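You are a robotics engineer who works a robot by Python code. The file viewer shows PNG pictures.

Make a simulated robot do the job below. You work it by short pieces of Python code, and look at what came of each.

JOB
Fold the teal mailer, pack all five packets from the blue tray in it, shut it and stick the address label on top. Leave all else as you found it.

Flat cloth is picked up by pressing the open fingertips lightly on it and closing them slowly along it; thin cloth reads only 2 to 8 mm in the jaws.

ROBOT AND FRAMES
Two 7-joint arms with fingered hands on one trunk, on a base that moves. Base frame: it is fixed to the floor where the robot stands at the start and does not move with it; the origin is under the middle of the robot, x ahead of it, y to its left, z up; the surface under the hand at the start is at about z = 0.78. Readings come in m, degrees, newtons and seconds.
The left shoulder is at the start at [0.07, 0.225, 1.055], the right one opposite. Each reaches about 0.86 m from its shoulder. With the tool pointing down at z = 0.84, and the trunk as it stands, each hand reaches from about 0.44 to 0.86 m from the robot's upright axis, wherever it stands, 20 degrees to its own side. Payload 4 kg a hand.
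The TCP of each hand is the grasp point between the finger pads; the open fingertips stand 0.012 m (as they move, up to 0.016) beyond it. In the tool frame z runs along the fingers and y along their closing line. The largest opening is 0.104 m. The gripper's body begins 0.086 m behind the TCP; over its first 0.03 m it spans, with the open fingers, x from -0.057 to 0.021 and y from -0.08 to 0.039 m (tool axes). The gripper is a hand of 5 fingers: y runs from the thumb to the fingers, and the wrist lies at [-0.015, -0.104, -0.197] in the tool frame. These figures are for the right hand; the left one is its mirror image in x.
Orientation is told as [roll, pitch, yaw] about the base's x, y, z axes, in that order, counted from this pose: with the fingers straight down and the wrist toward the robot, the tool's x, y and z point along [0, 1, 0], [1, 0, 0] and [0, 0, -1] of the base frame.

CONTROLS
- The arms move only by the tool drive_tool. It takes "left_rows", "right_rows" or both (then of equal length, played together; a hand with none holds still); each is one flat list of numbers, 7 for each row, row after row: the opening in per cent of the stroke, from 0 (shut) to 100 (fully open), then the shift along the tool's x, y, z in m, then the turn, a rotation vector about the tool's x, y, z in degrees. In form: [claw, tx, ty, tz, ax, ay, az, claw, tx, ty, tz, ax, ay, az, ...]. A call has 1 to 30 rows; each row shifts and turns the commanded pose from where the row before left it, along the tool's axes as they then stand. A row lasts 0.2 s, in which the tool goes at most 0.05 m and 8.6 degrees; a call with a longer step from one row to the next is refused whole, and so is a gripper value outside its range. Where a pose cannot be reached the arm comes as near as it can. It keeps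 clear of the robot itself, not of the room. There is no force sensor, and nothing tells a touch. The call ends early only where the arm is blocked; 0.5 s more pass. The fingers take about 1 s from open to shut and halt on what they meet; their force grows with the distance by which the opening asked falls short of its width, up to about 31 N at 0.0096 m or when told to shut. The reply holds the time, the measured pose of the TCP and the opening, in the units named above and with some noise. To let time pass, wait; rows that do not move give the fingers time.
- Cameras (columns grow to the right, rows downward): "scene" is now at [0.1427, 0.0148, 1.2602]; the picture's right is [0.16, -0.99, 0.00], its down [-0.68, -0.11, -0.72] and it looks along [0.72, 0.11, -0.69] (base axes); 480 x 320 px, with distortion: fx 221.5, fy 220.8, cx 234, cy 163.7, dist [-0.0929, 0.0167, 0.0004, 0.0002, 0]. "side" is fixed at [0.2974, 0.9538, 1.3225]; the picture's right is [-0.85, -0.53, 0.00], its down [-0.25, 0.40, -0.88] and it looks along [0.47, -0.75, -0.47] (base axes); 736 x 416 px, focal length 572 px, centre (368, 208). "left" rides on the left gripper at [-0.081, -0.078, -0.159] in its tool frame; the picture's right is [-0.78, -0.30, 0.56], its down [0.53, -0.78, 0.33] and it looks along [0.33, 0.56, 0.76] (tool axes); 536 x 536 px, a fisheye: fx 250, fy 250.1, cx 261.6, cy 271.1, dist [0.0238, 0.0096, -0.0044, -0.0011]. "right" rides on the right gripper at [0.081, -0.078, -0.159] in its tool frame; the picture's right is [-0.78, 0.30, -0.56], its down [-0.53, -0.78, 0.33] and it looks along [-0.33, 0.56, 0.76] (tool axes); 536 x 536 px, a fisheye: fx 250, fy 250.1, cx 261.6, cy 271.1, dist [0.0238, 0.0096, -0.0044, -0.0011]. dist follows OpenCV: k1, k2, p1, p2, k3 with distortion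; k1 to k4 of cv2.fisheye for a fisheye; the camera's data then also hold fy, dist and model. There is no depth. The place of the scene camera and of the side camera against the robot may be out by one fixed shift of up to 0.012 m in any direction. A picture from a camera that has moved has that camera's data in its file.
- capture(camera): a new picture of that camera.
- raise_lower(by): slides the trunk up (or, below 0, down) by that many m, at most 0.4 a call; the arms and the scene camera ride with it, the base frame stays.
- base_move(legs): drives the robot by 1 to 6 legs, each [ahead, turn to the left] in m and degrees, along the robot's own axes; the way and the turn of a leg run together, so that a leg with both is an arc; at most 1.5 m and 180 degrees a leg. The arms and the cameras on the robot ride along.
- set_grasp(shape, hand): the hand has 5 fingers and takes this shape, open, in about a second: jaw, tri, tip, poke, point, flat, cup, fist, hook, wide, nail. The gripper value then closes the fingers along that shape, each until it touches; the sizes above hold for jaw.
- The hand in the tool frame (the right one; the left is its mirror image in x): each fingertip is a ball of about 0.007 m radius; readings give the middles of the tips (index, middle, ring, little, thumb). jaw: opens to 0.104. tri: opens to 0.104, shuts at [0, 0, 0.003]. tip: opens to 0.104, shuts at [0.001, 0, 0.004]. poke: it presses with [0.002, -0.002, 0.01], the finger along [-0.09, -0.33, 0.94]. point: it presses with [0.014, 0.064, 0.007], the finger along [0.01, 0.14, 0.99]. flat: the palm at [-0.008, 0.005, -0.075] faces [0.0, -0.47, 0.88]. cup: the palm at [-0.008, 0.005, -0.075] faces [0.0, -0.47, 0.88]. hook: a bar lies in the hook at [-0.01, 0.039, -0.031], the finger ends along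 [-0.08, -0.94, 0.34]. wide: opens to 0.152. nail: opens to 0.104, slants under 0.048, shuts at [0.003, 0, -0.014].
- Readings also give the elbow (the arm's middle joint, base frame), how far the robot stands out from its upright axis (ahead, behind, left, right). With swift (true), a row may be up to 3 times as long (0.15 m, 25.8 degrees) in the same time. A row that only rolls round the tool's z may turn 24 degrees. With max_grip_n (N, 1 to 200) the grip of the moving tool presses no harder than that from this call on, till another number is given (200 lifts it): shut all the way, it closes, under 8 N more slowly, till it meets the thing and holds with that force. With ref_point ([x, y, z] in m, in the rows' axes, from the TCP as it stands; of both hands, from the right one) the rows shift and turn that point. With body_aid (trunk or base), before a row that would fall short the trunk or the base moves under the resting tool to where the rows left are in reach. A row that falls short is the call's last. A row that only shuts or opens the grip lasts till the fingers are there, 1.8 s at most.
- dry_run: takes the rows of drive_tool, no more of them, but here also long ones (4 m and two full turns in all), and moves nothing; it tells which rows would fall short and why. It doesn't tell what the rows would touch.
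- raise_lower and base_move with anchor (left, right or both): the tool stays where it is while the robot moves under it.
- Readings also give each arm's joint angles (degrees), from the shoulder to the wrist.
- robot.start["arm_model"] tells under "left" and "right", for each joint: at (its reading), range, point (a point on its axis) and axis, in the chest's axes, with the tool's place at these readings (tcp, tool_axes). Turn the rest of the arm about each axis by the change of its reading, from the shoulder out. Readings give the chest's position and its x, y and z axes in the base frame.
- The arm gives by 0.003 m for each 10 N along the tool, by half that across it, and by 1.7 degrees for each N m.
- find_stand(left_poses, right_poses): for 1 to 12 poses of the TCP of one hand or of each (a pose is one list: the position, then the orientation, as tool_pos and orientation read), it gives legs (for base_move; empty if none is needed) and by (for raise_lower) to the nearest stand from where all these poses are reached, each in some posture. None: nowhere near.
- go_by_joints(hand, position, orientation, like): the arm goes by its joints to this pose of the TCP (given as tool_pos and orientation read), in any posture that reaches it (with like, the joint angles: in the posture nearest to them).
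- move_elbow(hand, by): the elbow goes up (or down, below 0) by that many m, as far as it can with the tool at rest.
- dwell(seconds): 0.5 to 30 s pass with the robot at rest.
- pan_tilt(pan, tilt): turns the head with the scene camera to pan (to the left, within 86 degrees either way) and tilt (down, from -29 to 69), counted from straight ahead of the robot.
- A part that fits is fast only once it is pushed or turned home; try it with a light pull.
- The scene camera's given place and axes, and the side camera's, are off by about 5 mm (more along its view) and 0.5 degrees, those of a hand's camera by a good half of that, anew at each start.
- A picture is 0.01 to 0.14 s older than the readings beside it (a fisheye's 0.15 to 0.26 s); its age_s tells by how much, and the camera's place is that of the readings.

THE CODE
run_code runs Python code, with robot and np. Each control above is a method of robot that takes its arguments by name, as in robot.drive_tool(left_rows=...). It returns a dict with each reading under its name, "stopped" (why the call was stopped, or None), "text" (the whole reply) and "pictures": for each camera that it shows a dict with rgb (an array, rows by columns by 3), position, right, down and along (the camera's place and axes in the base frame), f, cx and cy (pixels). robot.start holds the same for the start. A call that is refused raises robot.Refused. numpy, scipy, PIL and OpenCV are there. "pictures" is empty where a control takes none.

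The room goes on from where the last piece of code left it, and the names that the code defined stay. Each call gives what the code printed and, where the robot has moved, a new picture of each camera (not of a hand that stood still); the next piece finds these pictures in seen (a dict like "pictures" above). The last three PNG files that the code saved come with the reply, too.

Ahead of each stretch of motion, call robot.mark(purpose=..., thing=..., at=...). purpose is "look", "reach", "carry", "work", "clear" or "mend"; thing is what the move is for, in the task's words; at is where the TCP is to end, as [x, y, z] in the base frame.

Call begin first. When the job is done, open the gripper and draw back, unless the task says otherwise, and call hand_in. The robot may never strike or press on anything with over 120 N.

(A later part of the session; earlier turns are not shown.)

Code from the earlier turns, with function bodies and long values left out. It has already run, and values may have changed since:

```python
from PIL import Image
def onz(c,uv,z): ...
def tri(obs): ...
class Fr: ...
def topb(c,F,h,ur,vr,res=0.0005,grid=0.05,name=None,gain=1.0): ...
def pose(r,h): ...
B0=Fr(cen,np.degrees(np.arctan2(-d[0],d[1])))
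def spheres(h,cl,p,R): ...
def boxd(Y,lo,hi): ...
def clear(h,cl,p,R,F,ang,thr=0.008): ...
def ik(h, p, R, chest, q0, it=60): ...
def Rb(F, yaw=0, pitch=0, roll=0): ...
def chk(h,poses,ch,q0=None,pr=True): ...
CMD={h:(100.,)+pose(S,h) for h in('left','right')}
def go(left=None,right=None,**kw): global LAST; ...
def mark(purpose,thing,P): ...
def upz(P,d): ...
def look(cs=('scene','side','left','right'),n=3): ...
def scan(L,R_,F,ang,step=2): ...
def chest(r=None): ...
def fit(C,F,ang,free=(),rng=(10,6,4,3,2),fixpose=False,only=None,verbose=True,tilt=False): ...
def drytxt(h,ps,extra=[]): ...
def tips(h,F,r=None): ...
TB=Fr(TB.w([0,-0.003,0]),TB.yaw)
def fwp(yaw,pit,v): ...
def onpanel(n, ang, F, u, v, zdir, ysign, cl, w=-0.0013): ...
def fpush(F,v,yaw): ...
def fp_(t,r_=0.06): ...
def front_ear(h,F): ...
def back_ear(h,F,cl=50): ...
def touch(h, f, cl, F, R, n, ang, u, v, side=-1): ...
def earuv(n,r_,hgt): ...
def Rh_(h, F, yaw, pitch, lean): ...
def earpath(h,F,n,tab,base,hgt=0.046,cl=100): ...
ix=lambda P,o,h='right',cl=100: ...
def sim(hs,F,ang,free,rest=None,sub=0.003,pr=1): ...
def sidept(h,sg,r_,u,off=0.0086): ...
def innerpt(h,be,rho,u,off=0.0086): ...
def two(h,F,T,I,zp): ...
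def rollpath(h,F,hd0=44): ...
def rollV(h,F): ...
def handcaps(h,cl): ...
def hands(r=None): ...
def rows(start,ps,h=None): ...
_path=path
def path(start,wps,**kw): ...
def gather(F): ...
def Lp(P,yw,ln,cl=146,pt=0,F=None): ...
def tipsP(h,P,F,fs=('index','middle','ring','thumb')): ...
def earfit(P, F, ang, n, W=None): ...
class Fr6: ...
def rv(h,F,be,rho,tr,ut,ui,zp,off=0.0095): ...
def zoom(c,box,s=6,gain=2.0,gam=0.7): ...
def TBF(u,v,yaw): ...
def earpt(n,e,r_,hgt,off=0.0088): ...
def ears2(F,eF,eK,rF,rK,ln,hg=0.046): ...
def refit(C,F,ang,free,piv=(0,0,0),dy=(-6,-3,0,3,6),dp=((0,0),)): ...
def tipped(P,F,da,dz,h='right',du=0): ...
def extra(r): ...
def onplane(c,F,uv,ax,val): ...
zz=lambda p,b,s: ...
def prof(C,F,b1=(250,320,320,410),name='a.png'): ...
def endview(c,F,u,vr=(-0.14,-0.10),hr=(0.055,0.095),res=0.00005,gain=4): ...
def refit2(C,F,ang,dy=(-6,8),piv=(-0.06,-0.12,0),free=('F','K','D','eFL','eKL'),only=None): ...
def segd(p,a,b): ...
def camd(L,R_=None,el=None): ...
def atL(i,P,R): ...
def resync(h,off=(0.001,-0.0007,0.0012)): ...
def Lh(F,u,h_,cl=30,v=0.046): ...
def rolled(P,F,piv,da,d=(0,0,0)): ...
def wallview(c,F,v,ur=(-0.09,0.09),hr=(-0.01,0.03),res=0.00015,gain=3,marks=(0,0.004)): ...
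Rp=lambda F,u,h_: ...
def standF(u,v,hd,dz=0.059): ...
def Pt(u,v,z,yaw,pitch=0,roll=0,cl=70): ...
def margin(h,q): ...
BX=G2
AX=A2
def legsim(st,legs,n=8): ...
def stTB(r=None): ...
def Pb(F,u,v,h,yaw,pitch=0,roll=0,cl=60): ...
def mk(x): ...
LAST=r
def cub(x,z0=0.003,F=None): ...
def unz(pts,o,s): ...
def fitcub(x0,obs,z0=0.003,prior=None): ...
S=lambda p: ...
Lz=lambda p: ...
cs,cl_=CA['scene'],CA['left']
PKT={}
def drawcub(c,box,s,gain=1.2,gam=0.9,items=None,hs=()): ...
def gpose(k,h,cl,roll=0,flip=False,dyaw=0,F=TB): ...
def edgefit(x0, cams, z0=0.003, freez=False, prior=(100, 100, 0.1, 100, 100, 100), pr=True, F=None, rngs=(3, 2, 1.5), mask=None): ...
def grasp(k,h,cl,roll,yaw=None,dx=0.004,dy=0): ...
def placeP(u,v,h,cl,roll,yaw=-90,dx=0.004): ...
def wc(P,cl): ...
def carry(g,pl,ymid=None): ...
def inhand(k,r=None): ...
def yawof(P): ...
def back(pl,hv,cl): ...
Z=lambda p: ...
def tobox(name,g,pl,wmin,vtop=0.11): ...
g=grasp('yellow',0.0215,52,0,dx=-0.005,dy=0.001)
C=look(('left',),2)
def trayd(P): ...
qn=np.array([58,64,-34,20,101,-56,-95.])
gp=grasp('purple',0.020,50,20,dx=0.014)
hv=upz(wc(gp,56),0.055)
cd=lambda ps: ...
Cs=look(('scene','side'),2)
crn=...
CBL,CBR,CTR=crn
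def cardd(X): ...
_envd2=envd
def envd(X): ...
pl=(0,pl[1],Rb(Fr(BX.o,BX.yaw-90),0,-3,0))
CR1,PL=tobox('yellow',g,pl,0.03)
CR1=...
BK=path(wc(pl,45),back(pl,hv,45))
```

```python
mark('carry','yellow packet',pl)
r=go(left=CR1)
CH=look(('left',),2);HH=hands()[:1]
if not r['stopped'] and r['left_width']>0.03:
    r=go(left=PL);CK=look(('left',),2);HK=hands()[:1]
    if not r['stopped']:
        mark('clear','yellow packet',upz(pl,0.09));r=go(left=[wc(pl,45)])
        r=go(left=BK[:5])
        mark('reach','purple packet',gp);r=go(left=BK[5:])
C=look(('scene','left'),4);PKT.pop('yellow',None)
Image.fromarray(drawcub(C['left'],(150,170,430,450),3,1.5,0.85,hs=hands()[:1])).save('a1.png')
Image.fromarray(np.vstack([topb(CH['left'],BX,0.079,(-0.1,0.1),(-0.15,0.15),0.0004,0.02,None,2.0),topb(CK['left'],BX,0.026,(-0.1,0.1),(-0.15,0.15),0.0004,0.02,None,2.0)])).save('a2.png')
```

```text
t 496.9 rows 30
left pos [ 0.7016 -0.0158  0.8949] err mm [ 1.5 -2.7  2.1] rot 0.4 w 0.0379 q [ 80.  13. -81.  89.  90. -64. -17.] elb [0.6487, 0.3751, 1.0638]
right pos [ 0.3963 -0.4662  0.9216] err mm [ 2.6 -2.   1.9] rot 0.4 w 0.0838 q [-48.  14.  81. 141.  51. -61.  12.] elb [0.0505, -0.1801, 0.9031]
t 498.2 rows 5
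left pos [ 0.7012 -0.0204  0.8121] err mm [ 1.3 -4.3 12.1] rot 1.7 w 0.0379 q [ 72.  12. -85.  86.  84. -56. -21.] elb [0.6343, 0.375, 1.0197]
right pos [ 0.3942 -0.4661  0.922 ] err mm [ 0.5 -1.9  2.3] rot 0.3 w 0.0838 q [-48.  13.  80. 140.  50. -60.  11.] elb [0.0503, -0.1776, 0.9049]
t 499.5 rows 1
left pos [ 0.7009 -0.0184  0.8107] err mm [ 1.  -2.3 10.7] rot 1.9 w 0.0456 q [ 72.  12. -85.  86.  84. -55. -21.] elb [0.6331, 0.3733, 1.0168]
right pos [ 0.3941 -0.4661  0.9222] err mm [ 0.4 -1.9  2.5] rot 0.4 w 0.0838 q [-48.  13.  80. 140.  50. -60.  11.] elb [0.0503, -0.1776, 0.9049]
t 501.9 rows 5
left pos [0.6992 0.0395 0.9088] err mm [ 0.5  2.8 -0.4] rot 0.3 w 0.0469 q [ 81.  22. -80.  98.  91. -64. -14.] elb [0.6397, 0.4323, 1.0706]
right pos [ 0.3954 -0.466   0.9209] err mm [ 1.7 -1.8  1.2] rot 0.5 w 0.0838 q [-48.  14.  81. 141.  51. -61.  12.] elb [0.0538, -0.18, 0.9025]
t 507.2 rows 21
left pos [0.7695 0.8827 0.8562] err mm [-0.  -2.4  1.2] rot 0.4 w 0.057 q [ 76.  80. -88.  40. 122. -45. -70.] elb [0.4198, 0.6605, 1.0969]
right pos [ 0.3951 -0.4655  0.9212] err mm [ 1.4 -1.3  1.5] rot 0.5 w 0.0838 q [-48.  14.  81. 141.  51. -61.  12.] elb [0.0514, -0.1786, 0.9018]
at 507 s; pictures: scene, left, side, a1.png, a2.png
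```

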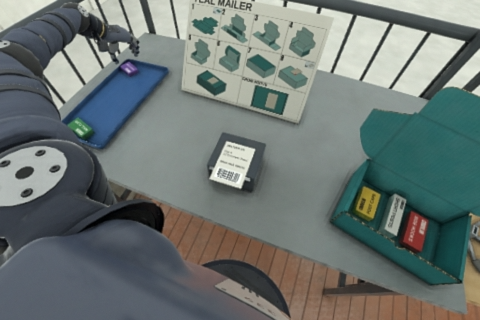

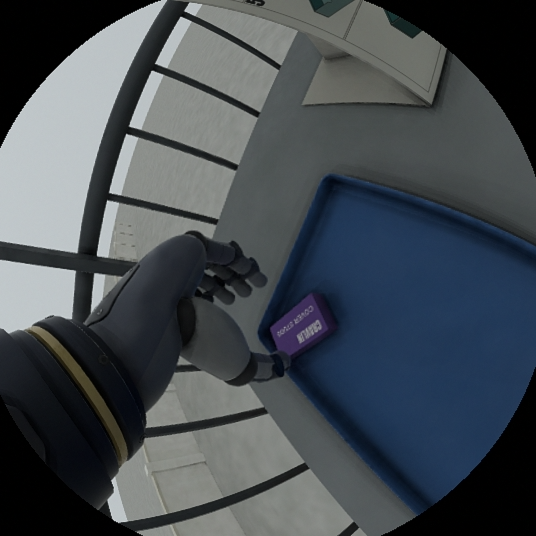

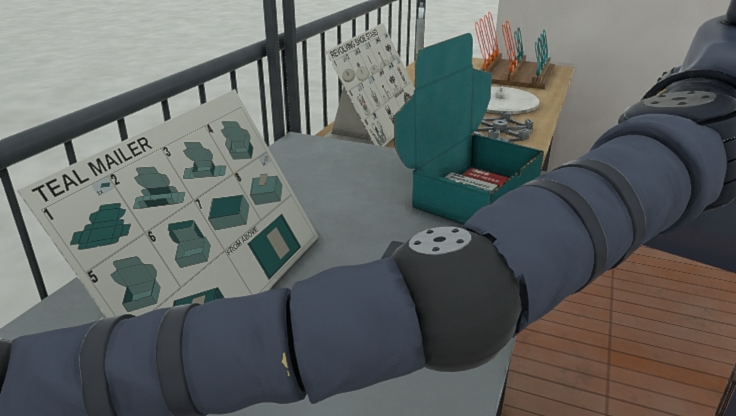

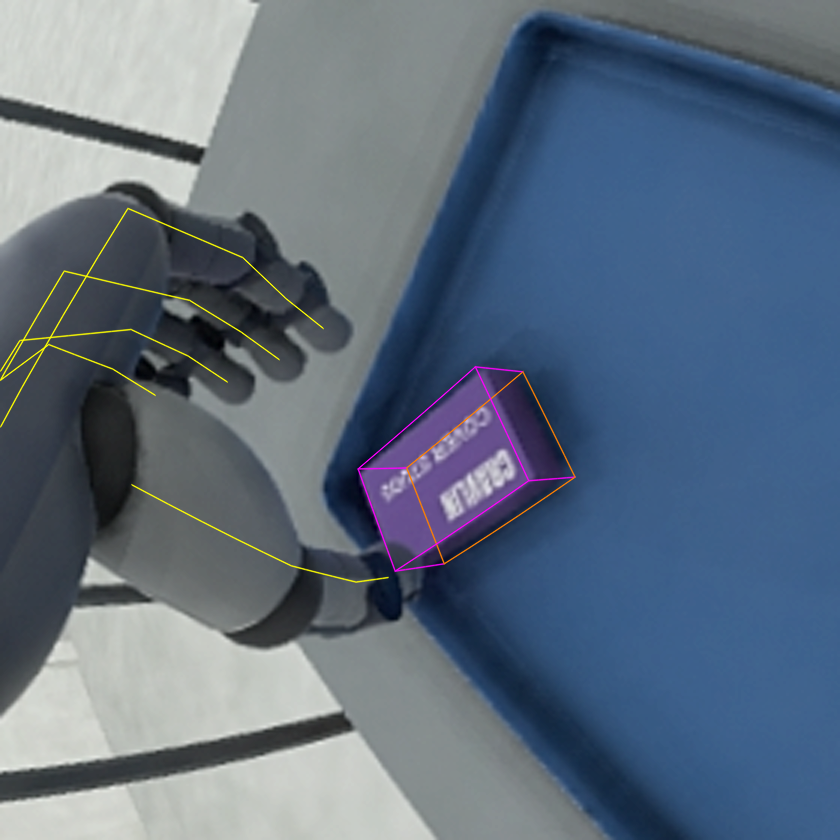

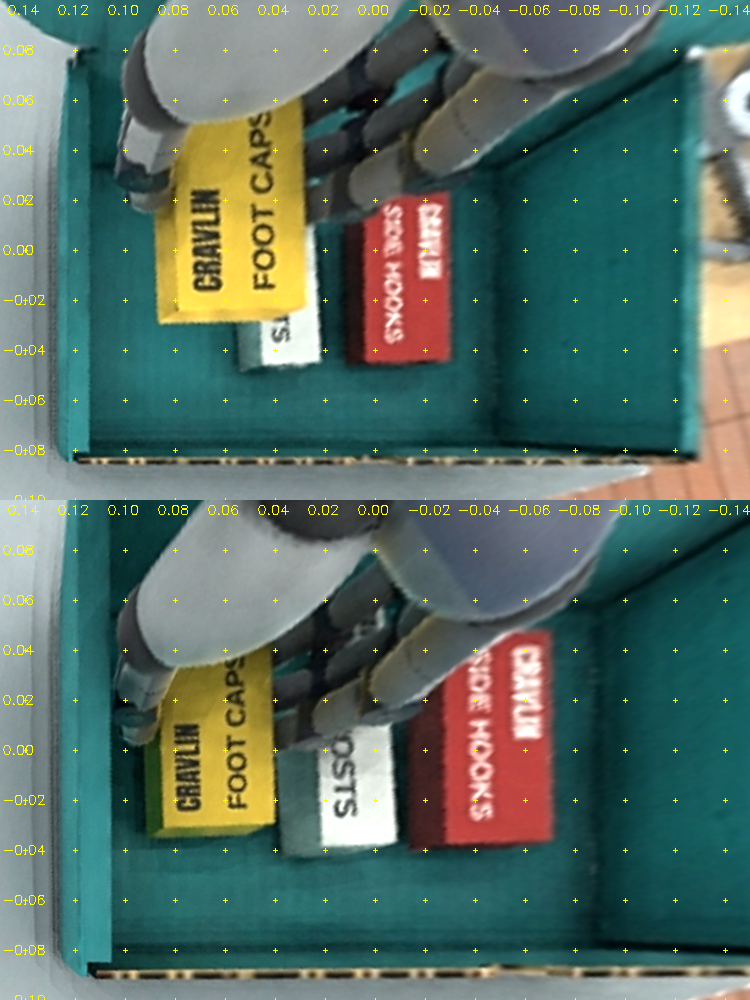

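```python
CL=look(('scene','side','left'),4);HL=hands()[:1]
BX2,AX2=fit({k:CL[k] for k in('scene','side')},BX,AX,free=('D','fR','fL','T'))
print(BX.l(BX2.o),BX2.yaw-BX.yaw)
INB={}
for k,x0 in(('red',[0.008,-0.056,0,0.09,0.041,0.021]),('white',[0.014,0.01,2,0.106,0.028,0.030]),('yellow',[0.004,0.068,0,0.074,0.042,0.026])):
    INB[k]=edgefit(x0,[(CL['scene'],None)],z0=0,F=BX,prior=(10,10,0.02,3000,3000,3000))[:6]
Image.fromarray(drawcub(CL['scene'],(320,150,480,290),6,1.2,0.85,items=[cub(x,0,BX) for x in INB.values()])).save('a1.png')
xp=edgefit(PKT['purple'],[(CL['left'],HL)],rngs=(3,2,1.5),prior=(30,30,0.05,3000,3000,3000))
Image.fromarray(topb(CL['left'],TB,0.021,(0.36,0.48),(1.06,1.2),0.00025,0.02,None,1.7)).save('a2.png')
```

```text
fit [ 0.6846 -0.0825  0.7828] yaw -4.4 {'D': np.float64(-4.1), 'fR': np.float64(9.7), 'fL': np.float64(0.8), 'T': np.float64(5.6)} med res 0.12 {'scene': 382, 'side': 352}
[-0.001   0.0016  0.    ] 0.15165553647785934
[ 0.0093 -0.053   0.0073  0.0901  0.041   0.021   0.    ] n 70 med 0.29
[0.014  0.0081 2.2714 0.1061 0.0302 0.0302 0.    ] n 70 med 0.21
[0.0081 0.0743 4.9109 0.0741 0.0434 0.0261 0.    ] n 61 med 0.28
[ 0.416   1.1378 64.2581  0.063   0.0387  0.0181  0.003 ] n 99 med 0.21
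at 507 s; pictures: a1.png, a2.png
```

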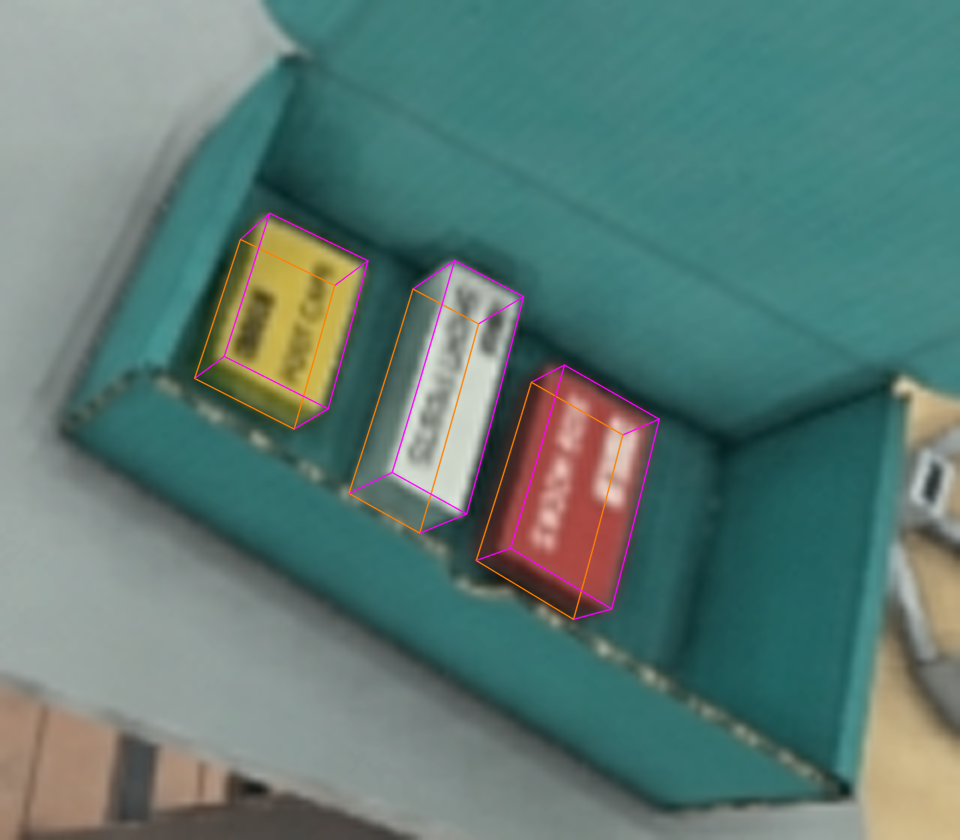

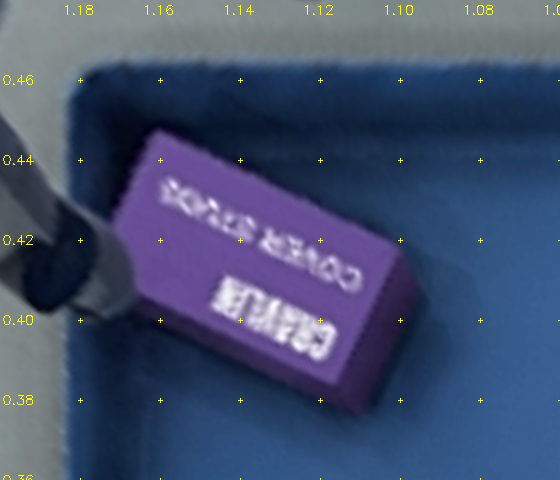

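```python
PKT['purple']=np.array([0.4138,1.1366,64.4,0.063,0.039,0.022])
g=grasp('purple',0.0195,49,20,dx=0.014);print(trayd(g))
DN=path(CMD['left'],[upz(g,0.022)+(0.02,),g+(0.008,)]);print(drytxt('left',DN))
mark('reach','purple packet',g)
r=go(left=DN)
print(tips('left',TB))
if not r['stopped'] and abs(pose(r,'left')[0][2]-g[1][2])<0.003: r=go(left=[wc(g,0)],max_grip_n=10)
C=look(('left',),2)
print(tips('left',TB))
Image.fromarray(drawcub(C['left'],(150,170,430,450),3,1.5,0.85)).save('a1.png')
```

```text
['far ringT 5', 'floor indexT 3']
every row is in reach
t 509.3 rows 5
left pos [0.7724 0.8854 0.8   ] err mm [ 2.2 -0.5  0.5] rot 0.4 w 0.051 q [ 65.  75. -85.  33. 133. -41. -79.] elb [0.4416, 0.6526, 1.0715]
right pos [ 0.3968 -0.4667  0.9215] err mm [ 3.1 -2.5  1.8] rot 0.5 w 0.0838 q [-48.  14.  81. 141.  51. -61.  12.] elb [0.0514, -0.1786, 0.9018]
[[0.4377 1.1047 0.0145]
 [0.4447 1.1194 0.0195]
 [0.4509 1.1328 0.0295]
 [0.4568 1.1403 0.0459]
 [0.381  1.1379 0.0185]]
t 510.7 rows 1
left pos [0.7722 0.8855 0.8   ] err mm [ 2.  -0.4  0.5] rot 0.4 w 0.0341 q [ 65.  75. -85.  33. 133. -41. -79.] elb [0.4416, 0.6526, 1.0715]
right pos [ 0.3968 -0.4667  0.9215] err mm [ 3.1 -2.5  1.8] rot 0.5 w 0.0838 q [-48.  14.  81. 141.  51. -61.  12.] elb [0.0514, -0.1786, 0.9018]
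[[0.4298 1.1089 0.0136]
 [0.4371 1.1235 0.0201]
 [0.4389 1.1391 0.0291]
 [0.4436 1.1457 0.0448]
 [0.3859 1.1355 0.0168]]
at 511 s; pictures: scene, left, side, a1.png
```

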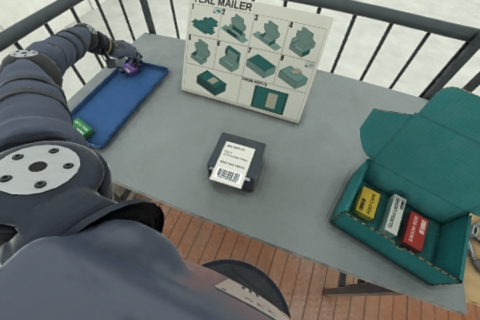

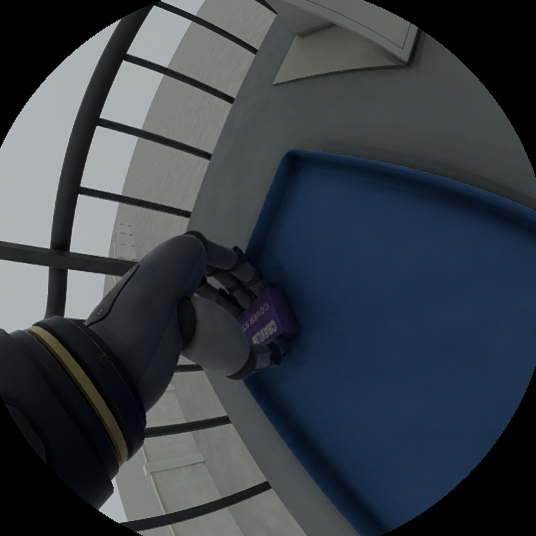

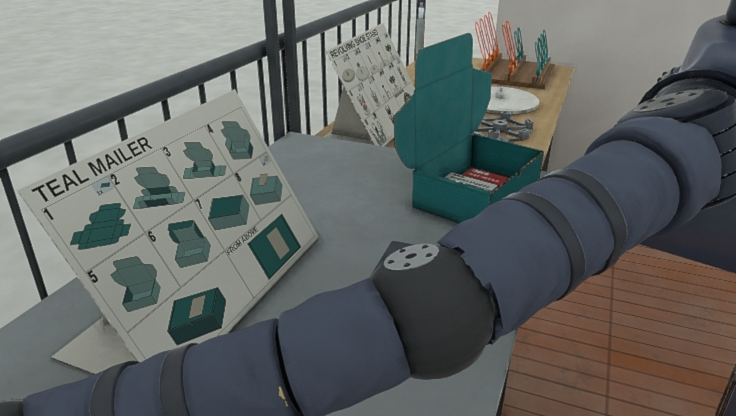

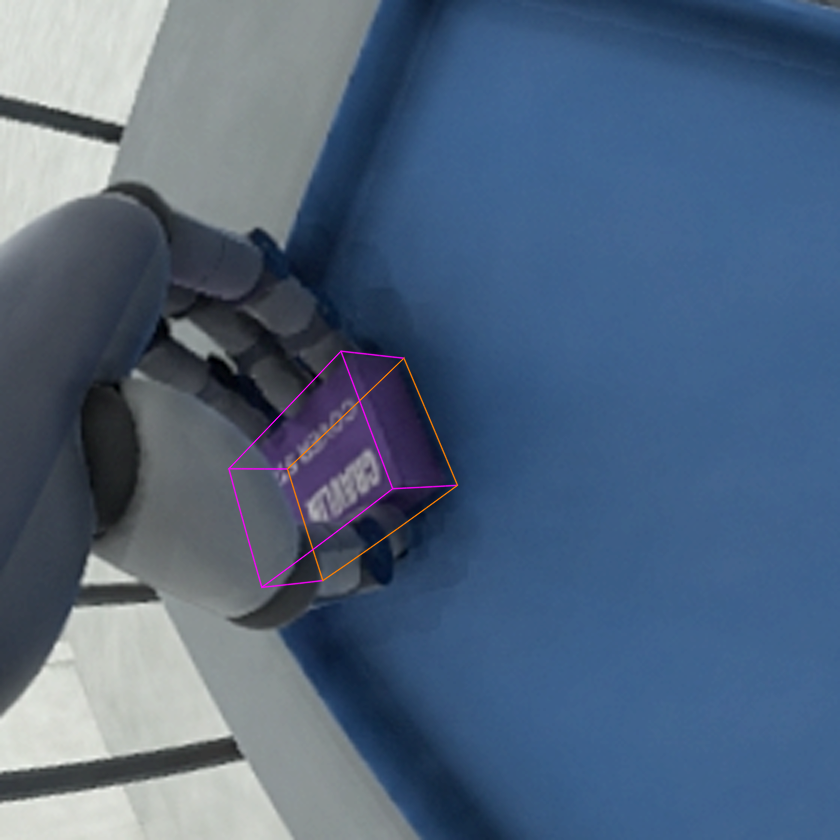

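```python
IH=inhand('purple');IH[:]=(cub(PKT['purple'],0.004)-pose(LAST,'left')[0])@pose(LAST,'left')[1]
pl=placeP(0.010,-0.0555,0.0385,0,20,dx=0.014)
CR1,PL=tobox('purple',g,pl,0.03,0.115)
if len(CR1)>30: CR1=_path(CMD['left'],carry(wc(g,0),pl)[:4]+[CR1[-1]+(0.04,)],n=30)
print(len(CR1),cd(CR1),drytxt('left',CR1+PL));scan([wc(P,44) for P in CR1[-8:]+PL],None,BX,AX,2)
mark('carry','purple packet',pl)
r=go(left=CR1)
C=look(('left',),3);p,R=pose(LAST,'left')
Image.fromarray(drawcub(C['left'],(170,190,450,470),3,1.7,0.85,items=[IH@R.T+p]+[cub(x,0,BX) for x in INB.values()])).save('a1.png')
print(BX.l(IH@R.T+p)[4:])
```

```text
30 0.096666475936027 every row is in reach
0 []  palm-cam 441
2 []  palm-cam 387
4 []  palm-cam 340
6 []  cam-cam 301
8 []  cam-cam 277
10 []  cam-cam 284
12 []  cam-cam 287
12 []  cam-cam 287
t 517.3 rows 30
left pos [ 0.6778 -0.1362  0.9008] err mm [0.4 0.  3. ] rot 0.2 w 0.0325 q [ 83.  -4. -87.  88.  63. -56.  -0.] elb [0.6427, 0.2821, 1.0817]
right pos [ 0.397  -0.4666  0.9217] err mm [ 3.3 -2.4  2. ] rot 0.5 w 0.0838 q [-48.  14.  81. 140.  51. -61.  12.] elb [0.0509, -0.1787, 0.9037]
[[ 0.0418 -0.0311  0.1019]
 [ 0.0418 -0.0701  0.1021]
 [-0.0212 -0.07    0.1021]
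 [-0.0212 -0.031   0.1018]]
at 517 s; pictures: scene, left, side, a1.png
```

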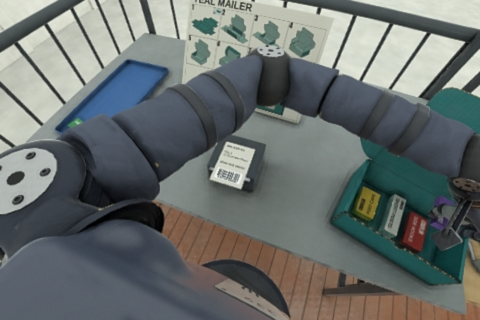

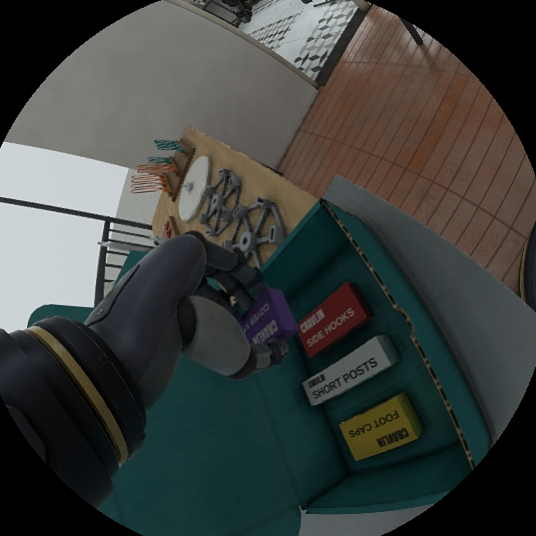

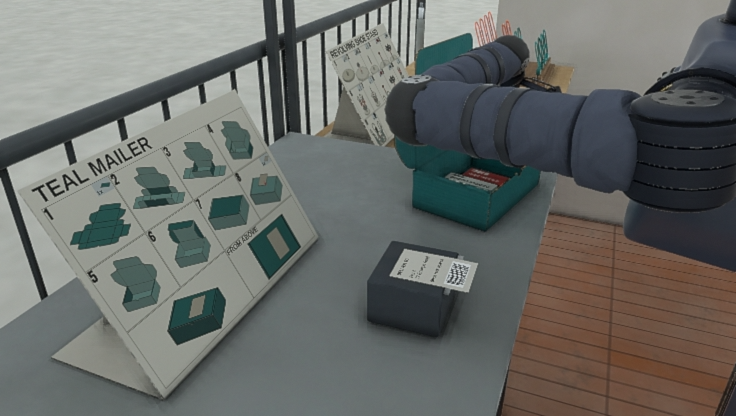

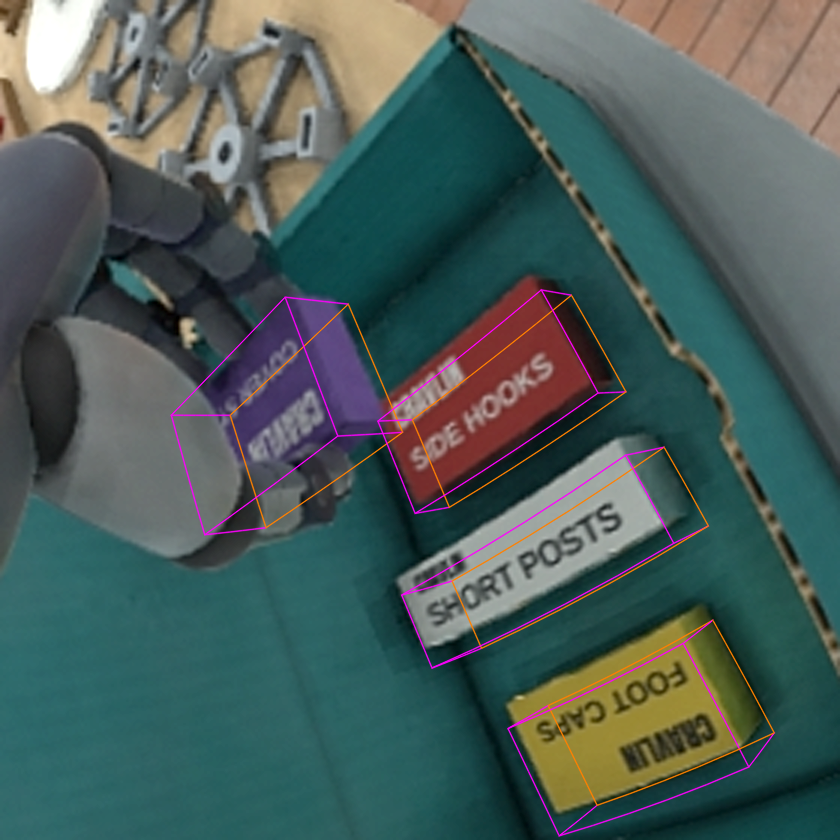

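```python
CM=C;HM=hands()[:1]
for k,d in(('red',-0.005),('white',-0.006),('yellow',-0.008)):
    x0=INB[k].copy();x0[1]+=d;INB[k]=edgefit(x0,[(CM['left'],HM)],z0=0,F=BX,prior=(10,10,0.02,300,300,300))[:6]
gg=grasp('green',0.0185,93,0,yaw=74.9,dx=0.008);print(trayd(gg),tipsP('left',gg,TB))
hv=upz(wc(gg,95),0.06)
v_=INB['red'][1]+0.001
pl=placeP(0.010,v_,0.0380,0,20,dx=0.014)
PL=path(CMD['left'],[upz(pl,0.04)+(0.03,),upz(pl,0.010)+(0.02,),pl+(0.006,)])
BK=path(wc(pl,44),back(pl,hv,44));print(len(BK),cd(BK),drytxt('left',PL+BK+[gg]));scan(PL[-1:]+BK[:8],None,BX,AX,1)
chk('left',BK[::4]+[hv,gg],chest(),LAST['left_joint angles'])
```

```text
[ 0.0102 -0.0592  0.8707  0.0879  0.0438  0.0204  0.    ] n 142 med 0.22
[0.0155 0.0009 1.9894 0.1058 0.0303 0.0295 0.    ] n 168 med 0.04
[0.0085 0.067  3.6562 0.0727 0.0449 0.0244 0.    ] n 156 med 0.07
['near littleT 11', 'left ringT 6', 'floor middleT 3'] [[0.1359 1.1528 0.0154]
 [0.1195 1.1572 0.0145]
 [0.1034 1.1626 0.0185]
 [0.1012 1.047  0.0164]]
33 0.11658214004464139 every row is in reach
0 []  cam-cam 285
1 []  cam-cam 282
2 []  cam-cam 278
3 []  cam-cam 276
4 []  cam-cam 288
5 []  cam-cam 314
6 []  cam-cam 338
7 []  cam-cam 363
8 []  cam-cam 390
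8 []  cam-cam 390
   [ 76.  -5. -93.  84.  56. -50.   1.] err 0 mm 0 deg elbow [0.64 0.28 1.04]
   [ 84.   6. -86. 100.  59. -61.  11.] err 0 mm 0 deg elbow [0.65 0.34 1.08]
   [ 85.  32. -83. 123.  56. -72.  30.] err 0 mm 0 deg elbow [0.62 0.49 1.09]
   [ 84.  58. -81. 133.  56. -75.  40.] err 0 mm 0 deg elbow [0.53 0.6  1.1 ]
   [ 83.  77. -80. 133.  57. -77.  49.] err 0 mm 0 deg elbow [0.44 0.66 1.11]
   [ 83.  90. -80. 130.  56. -80.  60.] err 0 mm 0 deg elbow [0.37 0.68 1.12]
   [ 83. 106. -83. 130.  55. -82.  75.] err 0 mm 0 deg elbow [0.28 0.67 1.13]
   [ 83. 119. -89. 125.  53. -79.  82.] err 0 mm 0 deg elbow [0.21 0.66 1.13]
   [ 84. 125. -99. 112.  50. -71.  88.] err 0 mm 0 deg elbow [0.17 0.64 1.13]
   [ 84. 125. -99. 112.  50. -71.  88.] err 0 mm 0 deg elbow [0.17 0.64 1.13]
   [  85.  122. -110.  109.   43.  -64.   96.] err 0 mm 0 deg elbow [0.19 0.65 1.12]
at 517 s; pictures: scene, side
```

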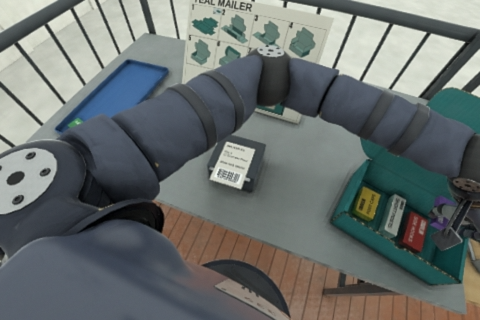

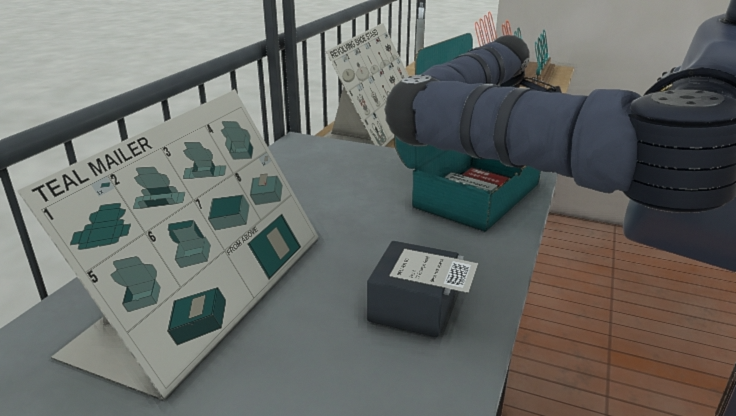

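```python
pl=placeP(0.010,-0.0605,0.0380,0,20,dx=0.014)
PL=path(CMD['left'],[upz(pl,0.04)+(0.03,),upz(pl,0.010)+(0.02,),pl+(0.006,)])
BK=path(wc(pl,43),back(pl,hv,43))
mark('carry','purple packet',pl)
r=go(left=PL)
if not r['stopped'] and pose(r,'left')[0][2]-pl[1][2]<0.005:
    mark('clear','purple packet',upz(pl,0.09));r=go(left=[wc(pl,43)])
    r=go(left=BK[:5])
    mark('reach','green packet',gg);r=go(left=BK[5:])
    PKT.pop('purple',None)
C=look(('scene','left'),4)
Image.fromarray(drawcub(C['left'],(150,170,450,470),3,1.5,0.85,hs=hands()[:1])).save('a1.png')
x=edgefit(PKT['green'],[(C['left'],hands()[:1])],rngs=(3,2,1.5),prior=(30,30,0.05,300,300,3000))
Image.fromarray(topb(C['left'],TB,0.023,(0.04,0.17),(1.02,1.2),0.00025,0.02,None,1.7)).save('a2.png')
```

```text
t 518.6 rows 5
left pos [ 0.6776 -0.1447  0.8221] err mm [ 0.9 -0.5  4.1] rot 0.2 w 0.0323 q [ 76.  -5. -93.  84.  56. -49.   1.] elb [0.6348, 0.2754, 1.0348]
right pos [ 0.3968 -0.4671  0.9213] err mm [ 3.1 -2.9  1.6] rot 0.5 w 0.0838 q [-48.  14.  81. 140.  51. -61.  12.] elb [0.0509, -0.1787, 0.9037]
t 520.0 rows 1
left pos [ 0.6774 -0.1448  0.822 ] err mm [ 0.7 -0.6  4. ] rot 0.3 w 0.0432 q [ 76.  -5. -93.  84.  56. -49.   1.] elb [0.6348, 0.2754, 1.0348]
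right pos [ 0.3968 -0.467   0.9213] err mm [ 3.1 -2.8  1.6] rot 0.5 w 0.0838 q [-48.  14.  81. 140.  51. -61.  12.] elb [0.0509, -0.1787, 0.9037]
t 521.5 rows 5
left pos [ 0.6879 -0.073   0.9169] err mm [2.2 0.3 2.1] rot 0.5 w 0.0436 q [ 84.   6. -86.  99.  60. -61.  10.] elb [0.6505, 0.3369, 1.0889]
right pos [ 0.3968 -0.4665  0.9217] err mm [ 3.1 -2.3  2. ] rot 0.6 w 0.0838 q [-48.  13.  80. 140.  50. -60.  11.] elb [0.0485, -0.1774, 0.9028]
t 527.6 rows 28
left pos [0.4883 0.8105 0.8607] err mm [0.9 1.2 2.2] rot 0.4 w 0.0964 q [ 81. 125. -97. 112.  51. -70.  89.] elb [0.1729, 0.6438, 1.14]
right pos [ 0.3967 -0.4667  0.9215] err mm [ 3.  -2.5  1.8] rot 0.4 w 0.0838 q [-48.  13.  80. 140.  51. -61.  12.] elb [0.0464, -0.1791, 0.9042]
[ 0.1052  1.1028 75.0202  0.0827  0.0384  0.022   0.003 ] n 110 med 0.18
at 528 s; pictures: scene, left, side, a1.png, a2.png
```

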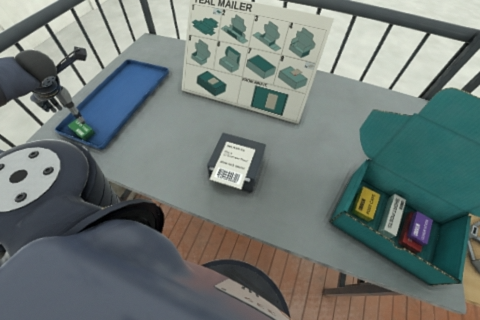

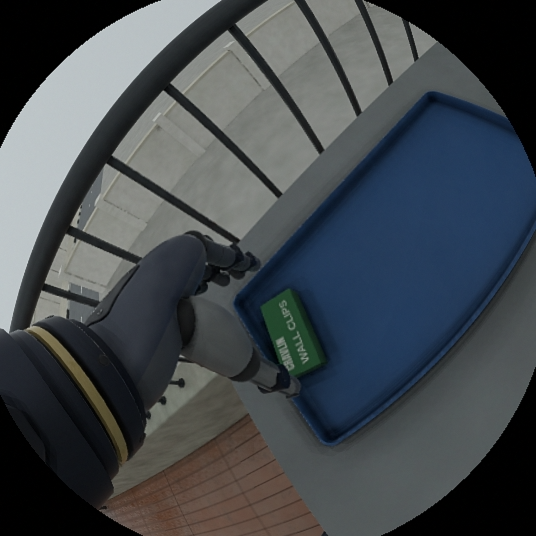

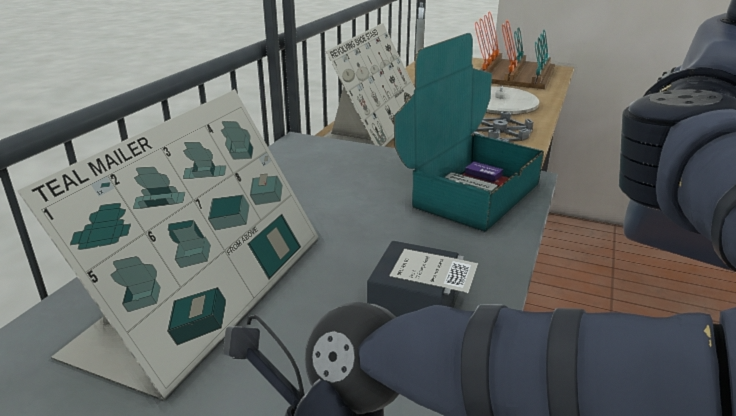

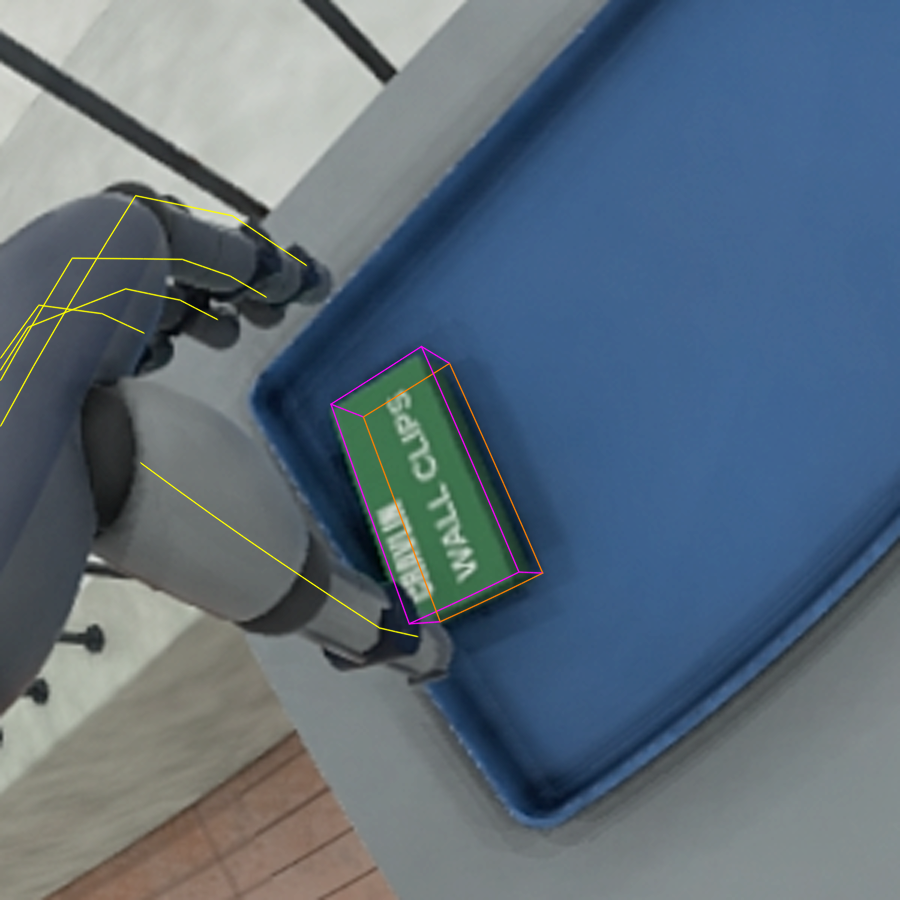

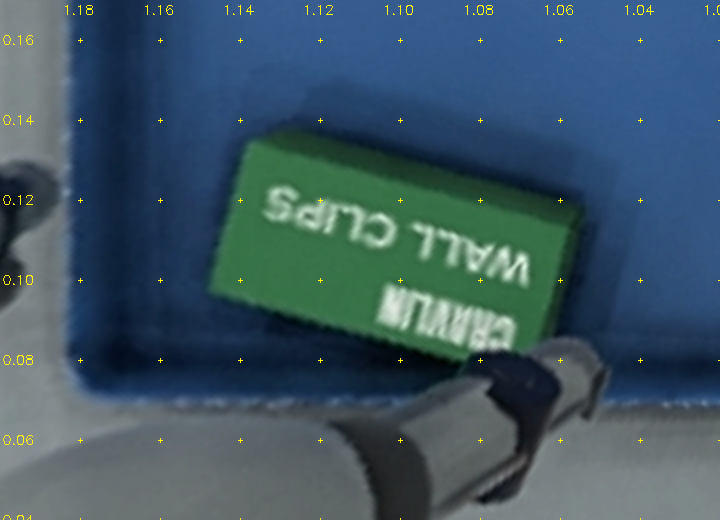

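```python
PKT['green']=np.array([0.1062,1.1027,75,0.083,0.0395,0.022])
g=grasp('green',0.0175,94,0,yaw=75,dx=0.007);print(trayd(g))
DN=path(CMD['left'],[upz(g,0.024)+(0.02,),g+(0.008,)])
mark('reach','green packet',g)
r=go(left=DN)
print(tips('left',TB))
if not r['stopped'] and abs(pose(r,'left')[0][2]-g[1][2])<0.004: r=go(left=[wc(g,0)],max_grip_n=10)
C=look(('left',),2)
print(tips('left',TB))
Image.fromarray(drawcub(C['left'],(150,170,430,450),3,1.5,0.85)).save('a1.png')
```

```text
['near littleT 9', 'left ringT 6', 'floor middleT 2']
t 528.9 rows 5
left pos [0.4853 0.8089 0.7997] err mm [0.6 0.2 2.2] rot 0.5 w 0.0964 q [  81.  121. -108.  109.   44.  -63.   98.] elb [0.1902, 0.6488, 1.1379]
right pos [ 0.3968 -0.4667  0.9216] err mm [ 3.1 -2.5  1.9] rot 0.4 w 0.0838 q [-48.  13.  80. 140.  51. -61.  12.] elb [0.0464, -0.1791, 0.9042]
[[0.133  1.1513 0.0159]
 [0.118  1.1585 0.0156]
 [0.1015 1.1631 0.0203]
 [0.0863 1.1624 0.0356]
 [0.0986 1.0459 0.018 ]]
t 529.8 rows 1
left pos [0.4853 0.8088 0.8   ] err mm [0.6 0.1 2.5] rot 0.5 w 0.0902 q [  81.  121. -108.  109.   44.  -63.   97.] elb [0.1902, 0.6488, 1.1379]
right pos [ 0.3968 -0.4667  0.9215] err mm [ 3.1 -2.5  1.8] rot 0.4 w 0.0838 q [-48.  13.  80. 140.  51. -61.  12.] elb [0.0464, -0.1791, 0.9042]
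[[0.1327 1.1496 0.0146]
 [0.1151 1.1478 0.0158]
 [0.0988 1.1521 0.0196]
 [0.0838 1.1462 0.0306]
 [0.099  1.0487 0.0178]]
at 530 s; pictures: scene, left, side, a1.png
```

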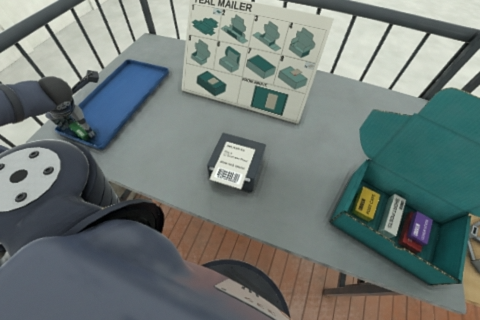

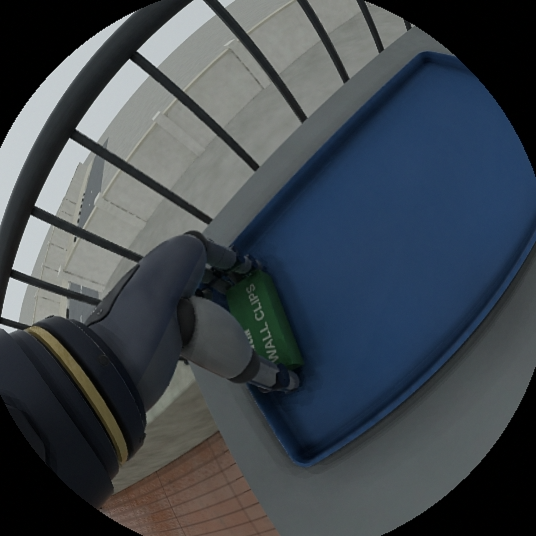

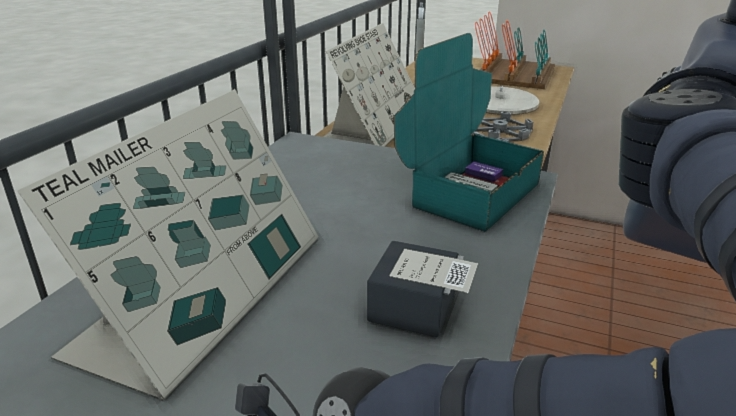

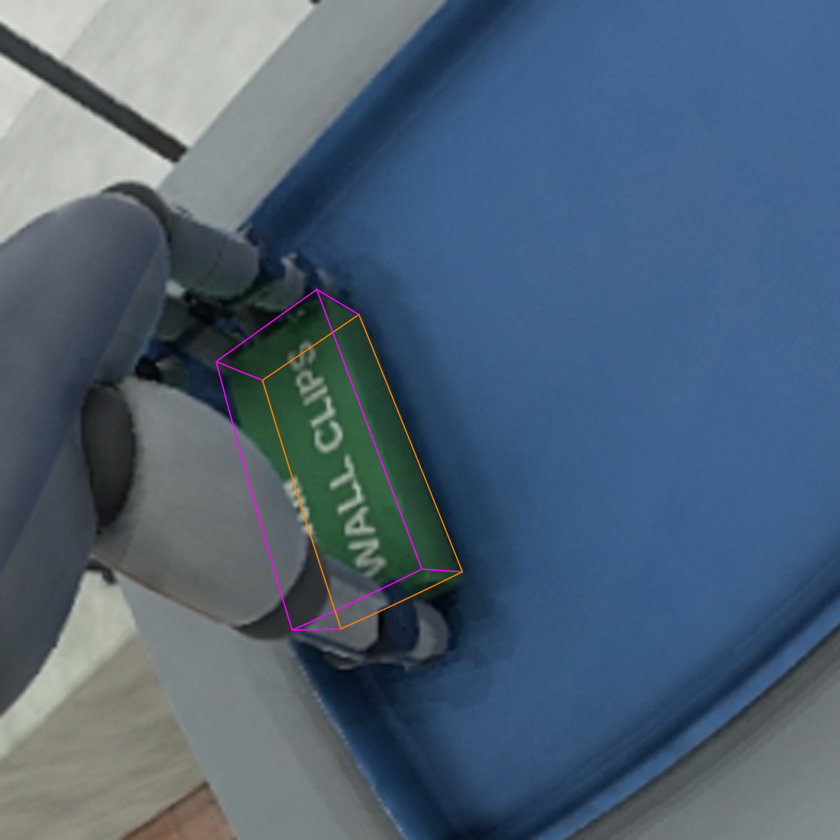

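```python
r=robot.capture(camera='left');print(r.get('time'),r.get('left_width'),r.get('left_fingertips'))
C=look(('left',),3)
Image.fromarray(zoom(C['left'],(190,230,330,410),5,2.2,0.8)).save('a1.png')
```

```text
None None None
at 530 s; pictures: a1.png
```

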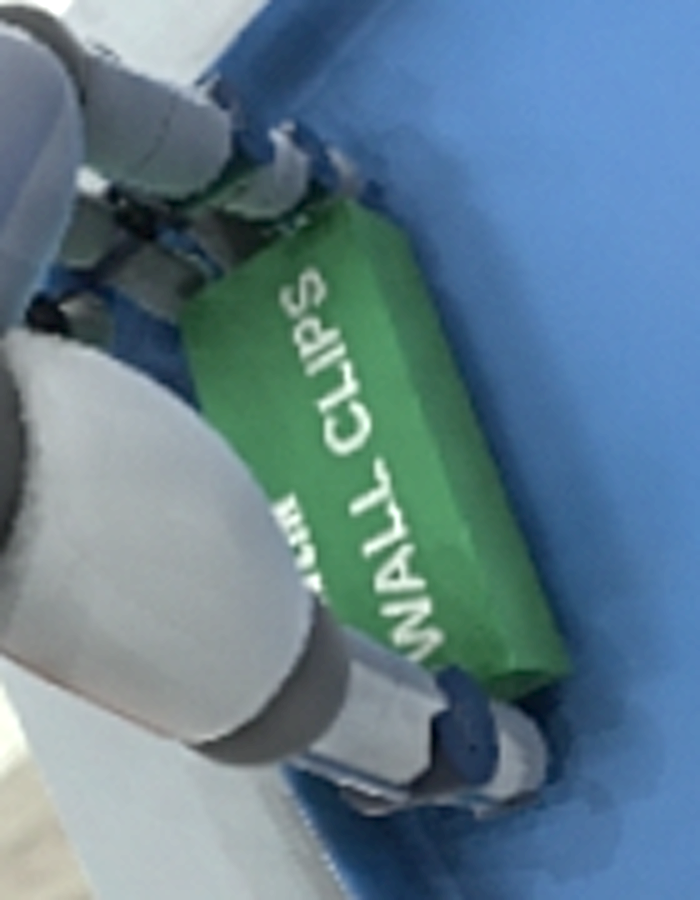

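```python
pl=placeP(0.008,0.041,0.046,0,0,dx=0.007)
mark('carry','green packet',pl)
g0=wc(g,0)
r=go(left=[g0,upz(g0,0.005),upz(g0,0.016),upz(g0,0.035)])
C=look(('left',),3);print(tips('left',TB))
Image.fromarray(zoom(C['left'],(190,230,330,410),5,2.2,0.8)).save('a1.png')
```

```text
t 531.1 rows 4
left pos [0.4854 0.8076 0.8343] err mm [ 0.7 -1.1  1.8] rot 0.5 w 0.09 q [  82.  124. -103.  112.   48.  -67.   92.] elb [0.1749, 0.6418, 1.139]
right pos [ 0.3967 -0.4668  0.9214] err mm [ 3.  -2.6  1.7] rot 0.4 w 0.0838 q [-48.  13.  80. 140.  50. -60.  11.] elb [0.0508, -0.1783, 0.9061]
[[0.1325 1.1469 0.049 ]
 [0.1147 1.148  0.051 ]
 [0.0986 1.1522 0.0551]
 [0.0848 1.156  0.0686]
 [0.1003 1.0527 0.0505]]
at 531 s; pictures: scene, left, side, a1.png
```

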